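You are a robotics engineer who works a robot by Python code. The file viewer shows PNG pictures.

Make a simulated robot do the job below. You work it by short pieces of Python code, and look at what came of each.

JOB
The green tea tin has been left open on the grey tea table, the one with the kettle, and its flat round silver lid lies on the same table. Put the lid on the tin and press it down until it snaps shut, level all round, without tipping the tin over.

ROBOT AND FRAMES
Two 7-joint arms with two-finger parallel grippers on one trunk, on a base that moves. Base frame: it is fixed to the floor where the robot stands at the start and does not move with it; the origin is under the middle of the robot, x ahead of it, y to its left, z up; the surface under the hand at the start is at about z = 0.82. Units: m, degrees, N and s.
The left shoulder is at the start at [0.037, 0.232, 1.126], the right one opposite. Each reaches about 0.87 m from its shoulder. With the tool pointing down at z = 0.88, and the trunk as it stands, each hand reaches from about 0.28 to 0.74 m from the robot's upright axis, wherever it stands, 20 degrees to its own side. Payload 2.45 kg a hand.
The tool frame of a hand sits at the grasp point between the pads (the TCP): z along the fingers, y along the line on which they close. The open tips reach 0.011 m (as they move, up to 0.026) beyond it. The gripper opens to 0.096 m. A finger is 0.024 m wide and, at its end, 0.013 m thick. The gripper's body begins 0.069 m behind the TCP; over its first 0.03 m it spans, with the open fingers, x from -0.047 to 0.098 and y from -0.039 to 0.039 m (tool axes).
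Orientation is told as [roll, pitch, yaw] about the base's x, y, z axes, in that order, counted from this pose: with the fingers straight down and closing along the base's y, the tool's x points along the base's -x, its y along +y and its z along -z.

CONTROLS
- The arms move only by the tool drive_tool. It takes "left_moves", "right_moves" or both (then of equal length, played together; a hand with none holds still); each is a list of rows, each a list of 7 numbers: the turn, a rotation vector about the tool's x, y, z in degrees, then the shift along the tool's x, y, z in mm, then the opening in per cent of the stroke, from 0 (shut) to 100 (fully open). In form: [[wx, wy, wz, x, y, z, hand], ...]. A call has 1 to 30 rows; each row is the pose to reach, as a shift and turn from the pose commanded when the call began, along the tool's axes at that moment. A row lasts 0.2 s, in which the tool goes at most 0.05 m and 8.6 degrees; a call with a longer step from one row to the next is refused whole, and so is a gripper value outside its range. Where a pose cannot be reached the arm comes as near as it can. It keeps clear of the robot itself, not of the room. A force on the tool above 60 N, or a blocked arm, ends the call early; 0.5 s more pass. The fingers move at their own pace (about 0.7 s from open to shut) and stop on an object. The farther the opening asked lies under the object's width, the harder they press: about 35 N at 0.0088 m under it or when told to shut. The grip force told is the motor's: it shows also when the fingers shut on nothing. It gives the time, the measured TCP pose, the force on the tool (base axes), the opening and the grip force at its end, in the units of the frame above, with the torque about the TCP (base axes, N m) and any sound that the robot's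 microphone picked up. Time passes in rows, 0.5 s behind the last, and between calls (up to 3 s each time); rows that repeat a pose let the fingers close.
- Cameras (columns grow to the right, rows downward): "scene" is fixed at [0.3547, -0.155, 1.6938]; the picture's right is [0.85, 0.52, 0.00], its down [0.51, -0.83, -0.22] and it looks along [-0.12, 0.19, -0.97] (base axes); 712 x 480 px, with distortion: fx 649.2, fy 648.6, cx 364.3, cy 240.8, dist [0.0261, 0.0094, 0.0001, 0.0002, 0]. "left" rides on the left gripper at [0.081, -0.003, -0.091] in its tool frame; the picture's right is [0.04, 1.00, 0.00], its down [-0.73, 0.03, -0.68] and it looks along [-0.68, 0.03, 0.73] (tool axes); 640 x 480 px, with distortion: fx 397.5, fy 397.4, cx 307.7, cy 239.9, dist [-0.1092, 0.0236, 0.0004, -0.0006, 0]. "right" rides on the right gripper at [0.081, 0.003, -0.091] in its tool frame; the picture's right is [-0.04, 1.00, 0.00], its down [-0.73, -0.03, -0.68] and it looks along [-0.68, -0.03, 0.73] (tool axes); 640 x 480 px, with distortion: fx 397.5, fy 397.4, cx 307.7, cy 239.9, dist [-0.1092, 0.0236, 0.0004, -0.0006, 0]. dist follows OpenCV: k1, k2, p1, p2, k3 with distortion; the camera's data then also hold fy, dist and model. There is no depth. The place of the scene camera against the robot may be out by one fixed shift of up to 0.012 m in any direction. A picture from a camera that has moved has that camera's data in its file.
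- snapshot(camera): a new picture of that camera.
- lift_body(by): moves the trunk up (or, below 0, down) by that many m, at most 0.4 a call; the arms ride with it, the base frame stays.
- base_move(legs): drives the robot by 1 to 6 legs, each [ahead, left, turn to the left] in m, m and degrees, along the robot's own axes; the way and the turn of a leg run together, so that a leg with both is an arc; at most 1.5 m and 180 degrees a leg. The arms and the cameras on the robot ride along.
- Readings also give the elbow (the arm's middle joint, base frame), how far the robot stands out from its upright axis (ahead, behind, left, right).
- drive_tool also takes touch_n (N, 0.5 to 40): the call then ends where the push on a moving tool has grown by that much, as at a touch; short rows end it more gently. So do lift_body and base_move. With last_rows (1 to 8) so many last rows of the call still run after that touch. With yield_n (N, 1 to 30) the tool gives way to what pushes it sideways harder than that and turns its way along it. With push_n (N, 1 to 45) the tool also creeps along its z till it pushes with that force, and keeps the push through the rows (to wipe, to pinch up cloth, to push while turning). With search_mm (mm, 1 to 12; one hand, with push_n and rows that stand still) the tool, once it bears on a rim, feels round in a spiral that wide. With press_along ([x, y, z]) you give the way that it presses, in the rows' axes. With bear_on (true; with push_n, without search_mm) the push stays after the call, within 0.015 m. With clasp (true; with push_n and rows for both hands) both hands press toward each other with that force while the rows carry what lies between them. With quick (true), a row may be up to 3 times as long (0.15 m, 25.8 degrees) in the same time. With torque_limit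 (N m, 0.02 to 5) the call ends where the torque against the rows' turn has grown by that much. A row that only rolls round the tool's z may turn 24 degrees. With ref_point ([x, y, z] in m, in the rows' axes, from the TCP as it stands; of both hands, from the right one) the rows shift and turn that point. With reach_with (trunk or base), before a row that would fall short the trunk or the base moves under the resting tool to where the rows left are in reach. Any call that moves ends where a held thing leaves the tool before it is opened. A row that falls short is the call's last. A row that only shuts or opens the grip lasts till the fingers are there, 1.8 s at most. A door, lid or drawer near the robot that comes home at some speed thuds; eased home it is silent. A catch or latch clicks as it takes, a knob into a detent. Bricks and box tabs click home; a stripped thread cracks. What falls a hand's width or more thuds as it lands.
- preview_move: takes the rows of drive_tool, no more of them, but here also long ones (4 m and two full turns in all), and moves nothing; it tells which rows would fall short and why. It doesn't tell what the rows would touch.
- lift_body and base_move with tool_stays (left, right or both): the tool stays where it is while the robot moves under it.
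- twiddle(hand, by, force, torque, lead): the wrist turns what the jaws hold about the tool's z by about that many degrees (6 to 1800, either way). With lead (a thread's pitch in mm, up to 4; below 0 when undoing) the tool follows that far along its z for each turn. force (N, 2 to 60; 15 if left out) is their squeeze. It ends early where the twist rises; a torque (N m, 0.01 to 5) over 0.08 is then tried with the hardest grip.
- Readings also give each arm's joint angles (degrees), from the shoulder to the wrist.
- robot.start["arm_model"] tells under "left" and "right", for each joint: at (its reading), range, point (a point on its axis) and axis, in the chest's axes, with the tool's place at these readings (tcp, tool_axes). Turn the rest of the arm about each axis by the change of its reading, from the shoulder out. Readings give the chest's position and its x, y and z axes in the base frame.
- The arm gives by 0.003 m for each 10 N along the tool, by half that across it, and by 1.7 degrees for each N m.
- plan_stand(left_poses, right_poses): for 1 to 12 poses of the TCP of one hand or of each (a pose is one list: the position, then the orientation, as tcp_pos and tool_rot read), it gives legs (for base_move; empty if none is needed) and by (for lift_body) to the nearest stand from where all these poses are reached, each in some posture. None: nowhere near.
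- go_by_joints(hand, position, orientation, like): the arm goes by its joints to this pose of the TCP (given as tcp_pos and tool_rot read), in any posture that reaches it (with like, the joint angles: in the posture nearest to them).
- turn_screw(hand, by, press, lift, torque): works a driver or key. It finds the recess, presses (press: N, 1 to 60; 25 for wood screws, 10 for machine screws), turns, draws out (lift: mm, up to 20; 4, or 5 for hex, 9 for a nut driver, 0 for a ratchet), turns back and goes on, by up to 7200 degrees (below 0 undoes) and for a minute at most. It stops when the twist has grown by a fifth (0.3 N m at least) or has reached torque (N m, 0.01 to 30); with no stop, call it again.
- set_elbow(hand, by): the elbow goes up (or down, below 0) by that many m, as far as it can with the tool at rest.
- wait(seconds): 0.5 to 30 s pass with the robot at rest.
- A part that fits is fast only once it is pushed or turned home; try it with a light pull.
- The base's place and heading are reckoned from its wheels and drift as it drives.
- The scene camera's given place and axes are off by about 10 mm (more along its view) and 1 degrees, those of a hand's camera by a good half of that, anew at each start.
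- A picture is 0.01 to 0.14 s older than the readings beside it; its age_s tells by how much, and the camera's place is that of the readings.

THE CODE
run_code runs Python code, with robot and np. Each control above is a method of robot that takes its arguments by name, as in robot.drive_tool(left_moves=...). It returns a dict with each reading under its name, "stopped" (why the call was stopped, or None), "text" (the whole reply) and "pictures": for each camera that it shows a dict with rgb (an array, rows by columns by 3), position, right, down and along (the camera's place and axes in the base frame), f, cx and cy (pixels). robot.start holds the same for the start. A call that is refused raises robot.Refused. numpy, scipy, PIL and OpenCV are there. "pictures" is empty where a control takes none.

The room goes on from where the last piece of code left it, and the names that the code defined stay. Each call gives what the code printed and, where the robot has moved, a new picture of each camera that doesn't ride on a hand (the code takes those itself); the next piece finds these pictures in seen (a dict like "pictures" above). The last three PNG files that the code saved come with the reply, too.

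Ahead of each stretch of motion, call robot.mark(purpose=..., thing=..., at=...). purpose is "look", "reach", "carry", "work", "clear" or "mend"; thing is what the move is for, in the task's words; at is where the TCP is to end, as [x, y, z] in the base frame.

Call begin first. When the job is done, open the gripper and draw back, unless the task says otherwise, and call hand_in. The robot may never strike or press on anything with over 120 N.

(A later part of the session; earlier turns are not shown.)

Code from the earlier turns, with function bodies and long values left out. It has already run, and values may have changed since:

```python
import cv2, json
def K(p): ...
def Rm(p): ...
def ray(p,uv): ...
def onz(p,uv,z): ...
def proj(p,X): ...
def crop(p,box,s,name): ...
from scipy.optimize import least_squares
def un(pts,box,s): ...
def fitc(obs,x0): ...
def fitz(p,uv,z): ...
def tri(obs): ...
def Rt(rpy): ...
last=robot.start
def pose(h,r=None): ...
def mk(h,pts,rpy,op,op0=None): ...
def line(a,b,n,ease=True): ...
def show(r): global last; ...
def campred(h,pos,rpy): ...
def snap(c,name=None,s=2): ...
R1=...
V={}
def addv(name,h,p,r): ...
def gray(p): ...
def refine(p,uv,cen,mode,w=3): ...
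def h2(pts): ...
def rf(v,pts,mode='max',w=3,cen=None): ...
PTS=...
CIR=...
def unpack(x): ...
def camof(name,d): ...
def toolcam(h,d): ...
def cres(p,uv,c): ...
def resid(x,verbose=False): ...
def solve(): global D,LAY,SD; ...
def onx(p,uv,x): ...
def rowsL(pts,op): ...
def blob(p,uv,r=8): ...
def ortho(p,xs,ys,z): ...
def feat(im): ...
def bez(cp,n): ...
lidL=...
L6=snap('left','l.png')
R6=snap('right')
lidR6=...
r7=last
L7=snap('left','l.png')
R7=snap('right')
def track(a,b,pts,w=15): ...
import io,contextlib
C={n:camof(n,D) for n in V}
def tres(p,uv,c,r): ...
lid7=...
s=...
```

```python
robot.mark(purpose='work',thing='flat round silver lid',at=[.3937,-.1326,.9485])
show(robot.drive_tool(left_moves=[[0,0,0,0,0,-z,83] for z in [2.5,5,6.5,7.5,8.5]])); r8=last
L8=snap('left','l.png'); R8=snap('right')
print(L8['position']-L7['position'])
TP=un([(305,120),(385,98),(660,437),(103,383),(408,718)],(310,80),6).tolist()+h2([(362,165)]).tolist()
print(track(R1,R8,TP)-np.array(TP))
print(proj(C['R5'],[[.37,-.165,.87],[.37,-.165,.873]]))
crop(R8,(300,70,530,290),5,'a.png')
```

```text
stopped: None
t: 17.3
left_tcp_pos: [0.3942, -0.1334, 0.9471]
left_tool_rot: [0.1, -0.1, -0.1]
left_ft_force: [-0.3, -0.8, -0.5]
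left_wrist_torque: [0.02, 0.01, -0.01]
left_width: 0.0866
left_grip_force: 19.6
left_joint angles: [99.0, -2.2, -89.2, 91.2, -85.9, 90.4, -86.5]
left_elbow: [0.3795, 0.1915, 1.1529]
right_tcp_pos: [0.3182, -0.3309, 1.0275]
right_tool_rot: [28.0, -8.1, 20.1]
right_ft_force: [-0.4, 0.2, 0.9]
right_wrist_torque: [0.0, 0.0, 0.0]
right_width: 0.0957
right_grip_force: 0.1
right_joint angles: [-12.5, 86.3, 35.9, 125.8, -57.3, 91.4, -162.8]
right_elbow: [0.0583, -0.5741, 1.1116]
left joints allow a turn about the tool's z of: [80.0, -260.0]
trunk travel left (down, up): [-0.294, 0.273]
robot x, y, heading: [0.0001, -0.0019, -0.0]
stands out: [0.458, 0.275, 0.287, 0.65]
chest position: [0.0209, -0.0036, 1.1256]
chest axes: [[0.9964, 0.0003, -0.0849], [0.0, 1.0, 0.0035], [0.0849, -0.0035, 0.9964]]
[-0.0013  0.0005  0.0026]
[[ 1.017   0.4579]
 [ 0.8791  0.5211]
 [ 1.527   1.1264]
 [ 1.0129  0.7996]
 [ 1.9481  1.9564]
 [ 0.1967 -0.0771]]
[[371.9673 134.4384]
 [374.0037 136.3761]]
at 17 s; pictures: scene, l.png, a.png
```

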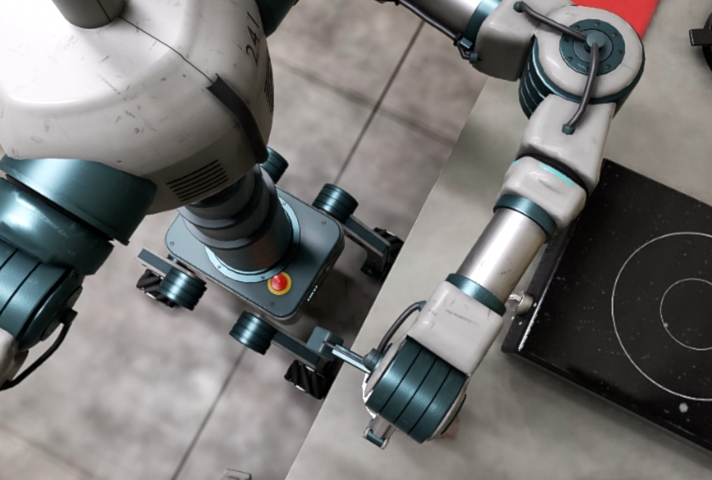

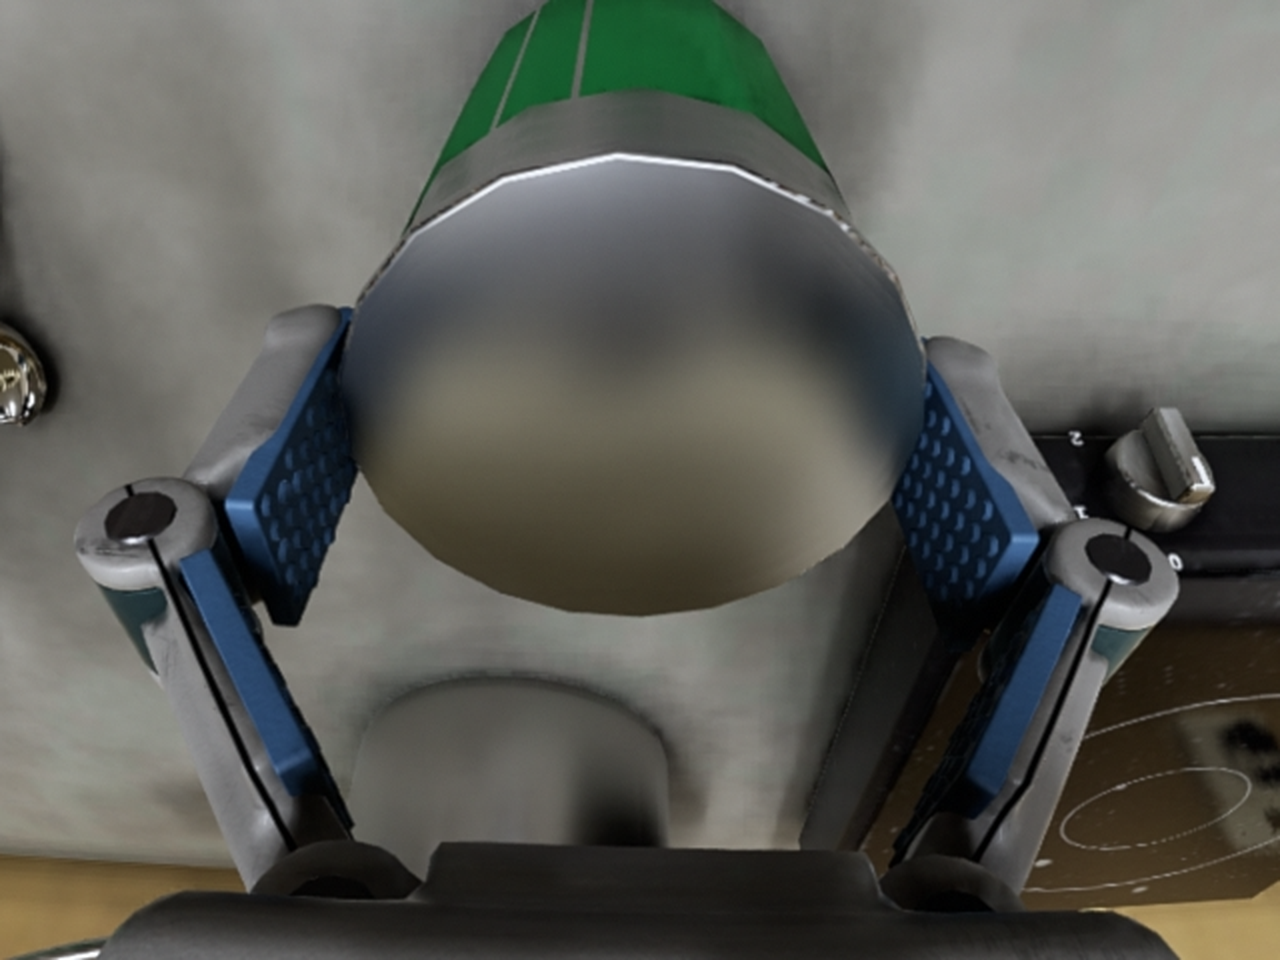

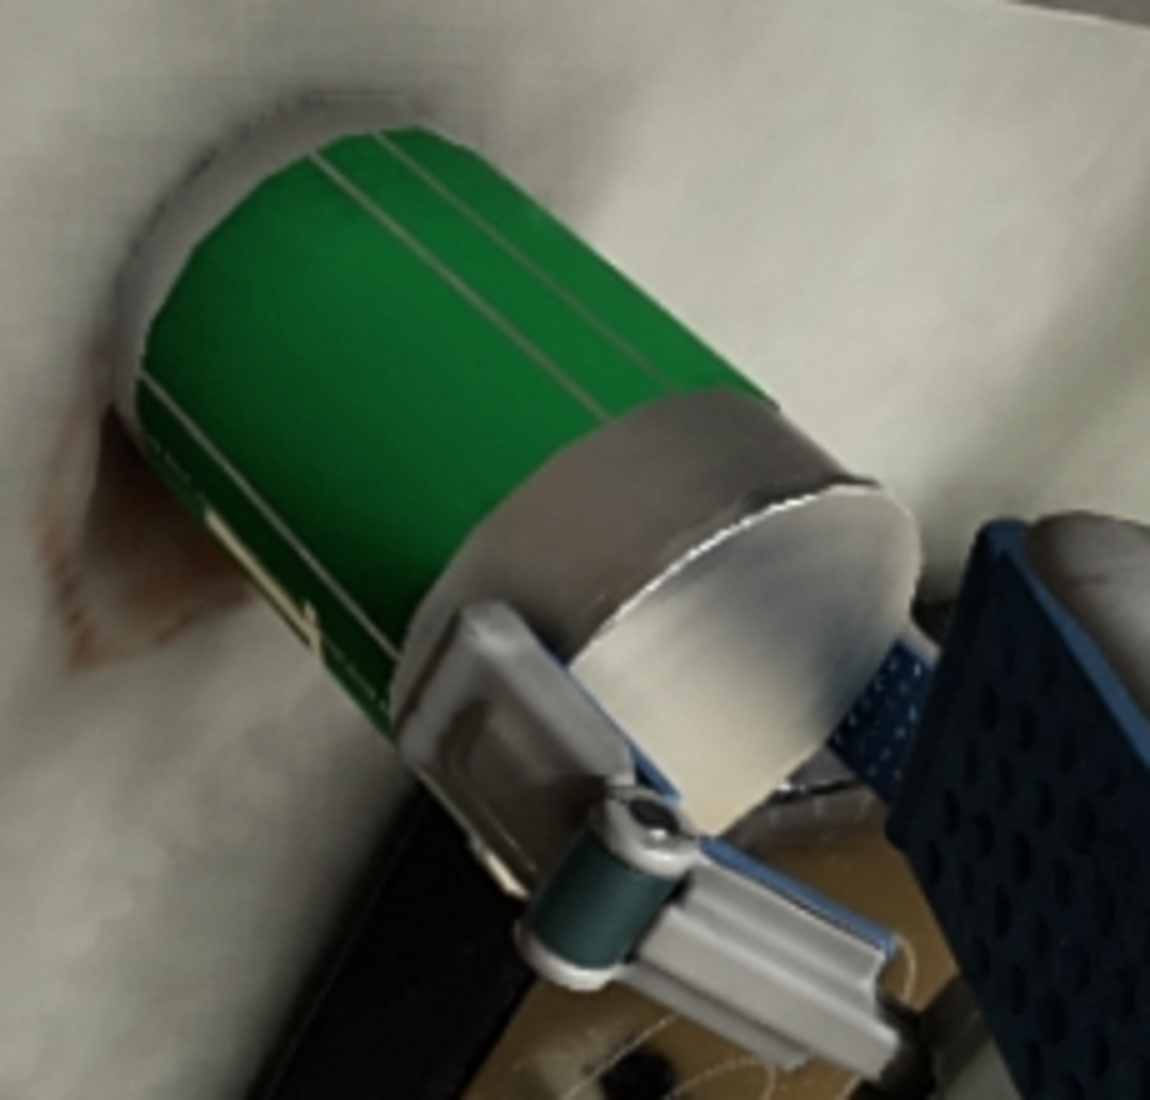

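```python
cur=np.array([.3937,-.1328,.947])
end=[.385,-.04,1.07]
robot.mark(purpose='clear',thing='green tea tin',at=end)
low=cur+[0,0,-.0022]
up=bez([low,low+[0,0,.07],low+[0,0,.12],end],11)
pts=[cur+[0,0,-.0012],low,low,low,low]+up
ops=[83,83,83,100,100]+[100]*len(up)
print(np.array(up)[:,1:].T)
rows=rowsL(pts,ops)
t=robot.preview_move(left_moves=rows)['text']; print(t)
if 'every row' in t:
    show(robot.drive_tool(left_moves=rows)); r9=last
    L9=snap('left','l.png'); R9=snap('right'); S9=snap('scene')
    print(track(R1,R9,TP)-np.array(TP))
    crop(R9,(300,70,510,270),6,'a.png')
```

```text
[[-0.1328 -0.1327 -0.1322 -0.1303 -0.1253 -0.1158 -0.101  -0.0821 -0.0622
  -0.0463 -0.04  ]
 [ 0.9497  0.9626  0.981   1.0018  1.0223  1.0402  1.0538  1.0628  1.0676
   1.0696  1.07  ]]
every row is in reach
stopped: None
t: 21.0
left_tcp_pos: [0.3853, -0.0388, 1.0694]
left_tool_rot: [0.1, -0.1, -0.1]
left_ft_force: [0.0, -0.2, 0.1]
left_wrist_torque: [-0.01, -0.01, -0.01]
left_width: 0.096
left_grip_force: 0.2
left_joint angles: [111.0, 12.6, -81.6, 102.3, -72.0, 97.8, -87.8]
left_elbow: [0.3666, 0.2798, 1.223]
right_tcp_pos: [0.3182, -0.3306, 1.0273]
right_tool_rot: [28.0, -8.1, 20.1]
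right_ft_force: [-0.5, 0.0, 0.6]
right_wrist_torque: [-0.02, -0.01, 0.01]
right_width: 0.0957
right_grip_force: 0.0
right_joint angles: [-12.5, 86.2, 35.9, 125.7, -57.3, 91.5, -162.9]
right_elbow: [0.0565, -0.5759, 1.1132]
left joints allow a turn about the tool's z of: [80.0, -310.0]
trunk travel left (down, up): [-0.294, 0.273]
robot x, y, heading: [0.0001, -0.0019, -0.0]
stands out: [0.452, 0.275, 0.33, 0.649]
chest position: [0.0221, -0.0027, 1.125]
chest axes: [[0.9964, 0.0002, -0.085], [0.0, 1.0, 0.0026], [0.085, -0.0026, 0.9964]]
[[-0.4309 -0.0421]
 [-0.387  -0.2589]
 [-0.2287  0.0978]
 [-0.2094  0.0244]
 [-0.0852  0.1181]
 [-0.0846  0.2689]]
at 21 s; pictures: scene, l.png, a.png
```

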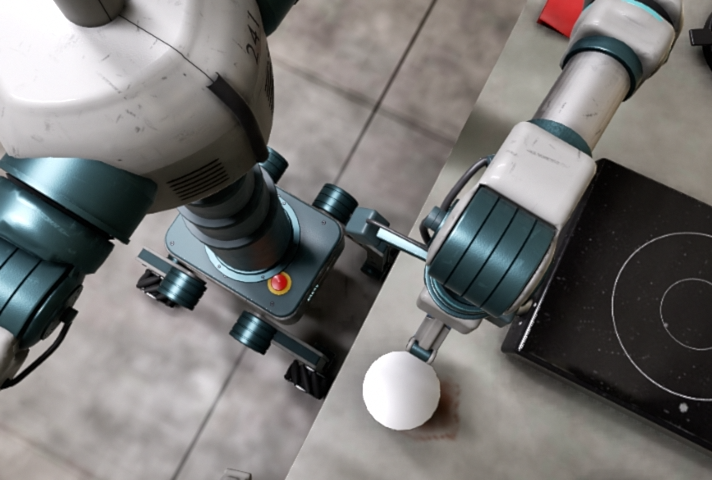

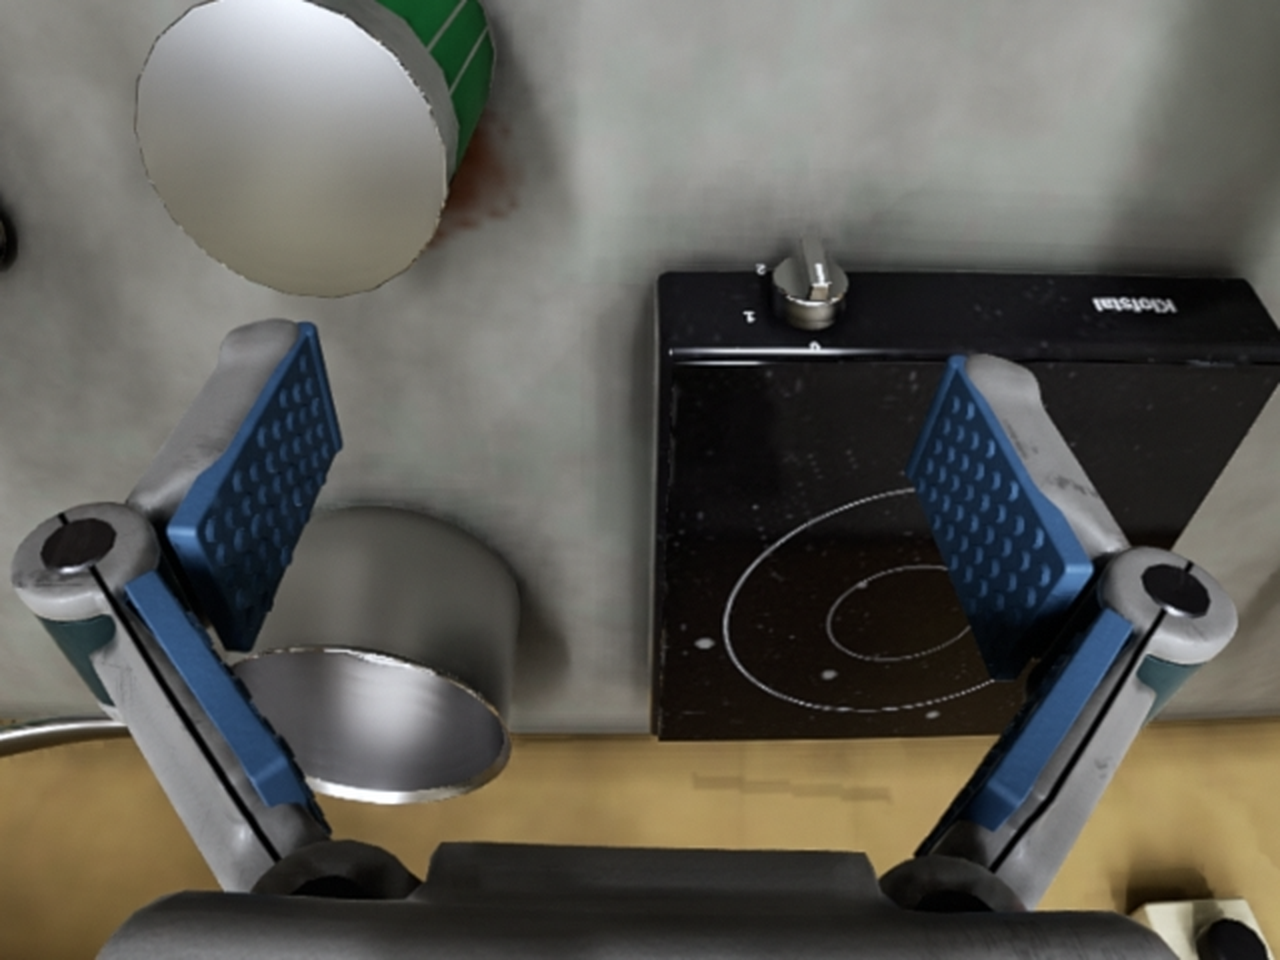

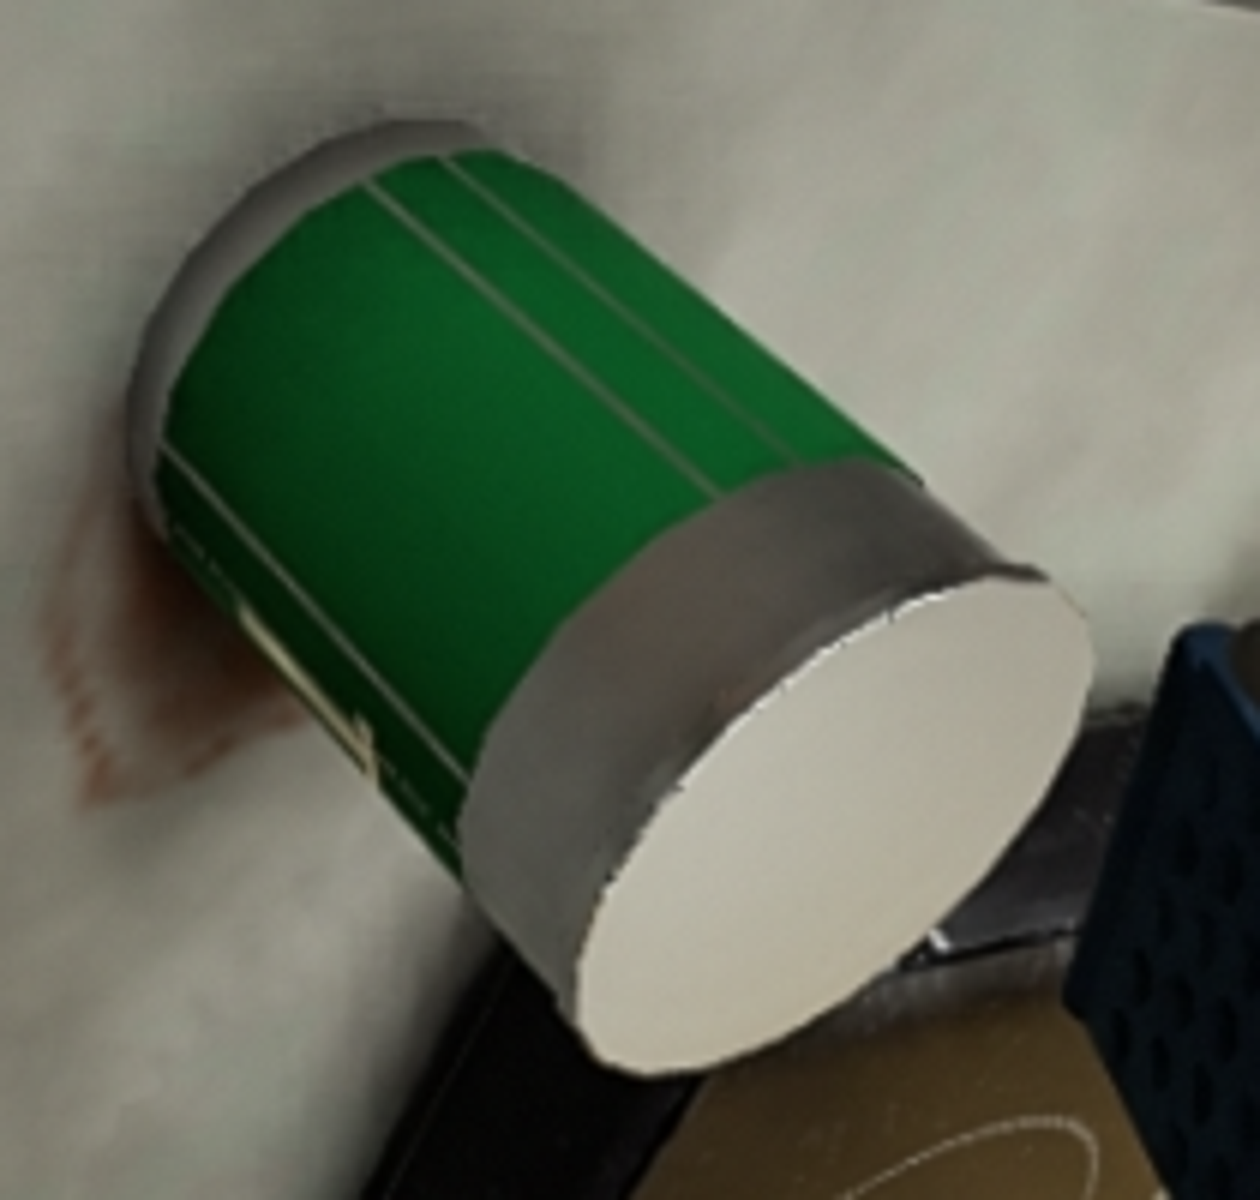

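```python
lid9=un([(580,1000),(590,920),(640,835),(700,765),(785,685),(870,625),(950,588),(1010,578),(1060,595),(1090,645),(1080,715),(1040,805),(970,895),(890,970),(800,1030),(710,1066),(645,1073),(600,1050)],(300,70),6)
a=np.linspace(0,2*np.pi,36,endpoint=False); u=proj(C['S'],np.c_[.3935+.043*np.cos(a),-.132+.043*np.sin(a),np.full(36,.943)])
lidS=refine(S9,u,u.mean(0),'fall',3)
s=least_squares(lambda c:np.r_[tres(C['R1'],lid9,c,c[5]),tres(C['S'],lidS,c,c[5])],[.3935,-.132,.943,0,0,.043],x_scale=.001,loss='soft_l1')
print(s.x[:3],np.degrees(s.x[3:5]),s.x[5],np.std(s.fun),D['rim'])
```

```text
[ 0.3934 -0.1326  0.9433] [-0.4656 -0.2806] 0.042885878693226985 0.5547884804287833 [ 0.3936 -0.1321  0.9383  0.0406]
at 21 s; pictures: none, as the robot has not moved
```

Request:
hand_in()

```text
Handed in.
```

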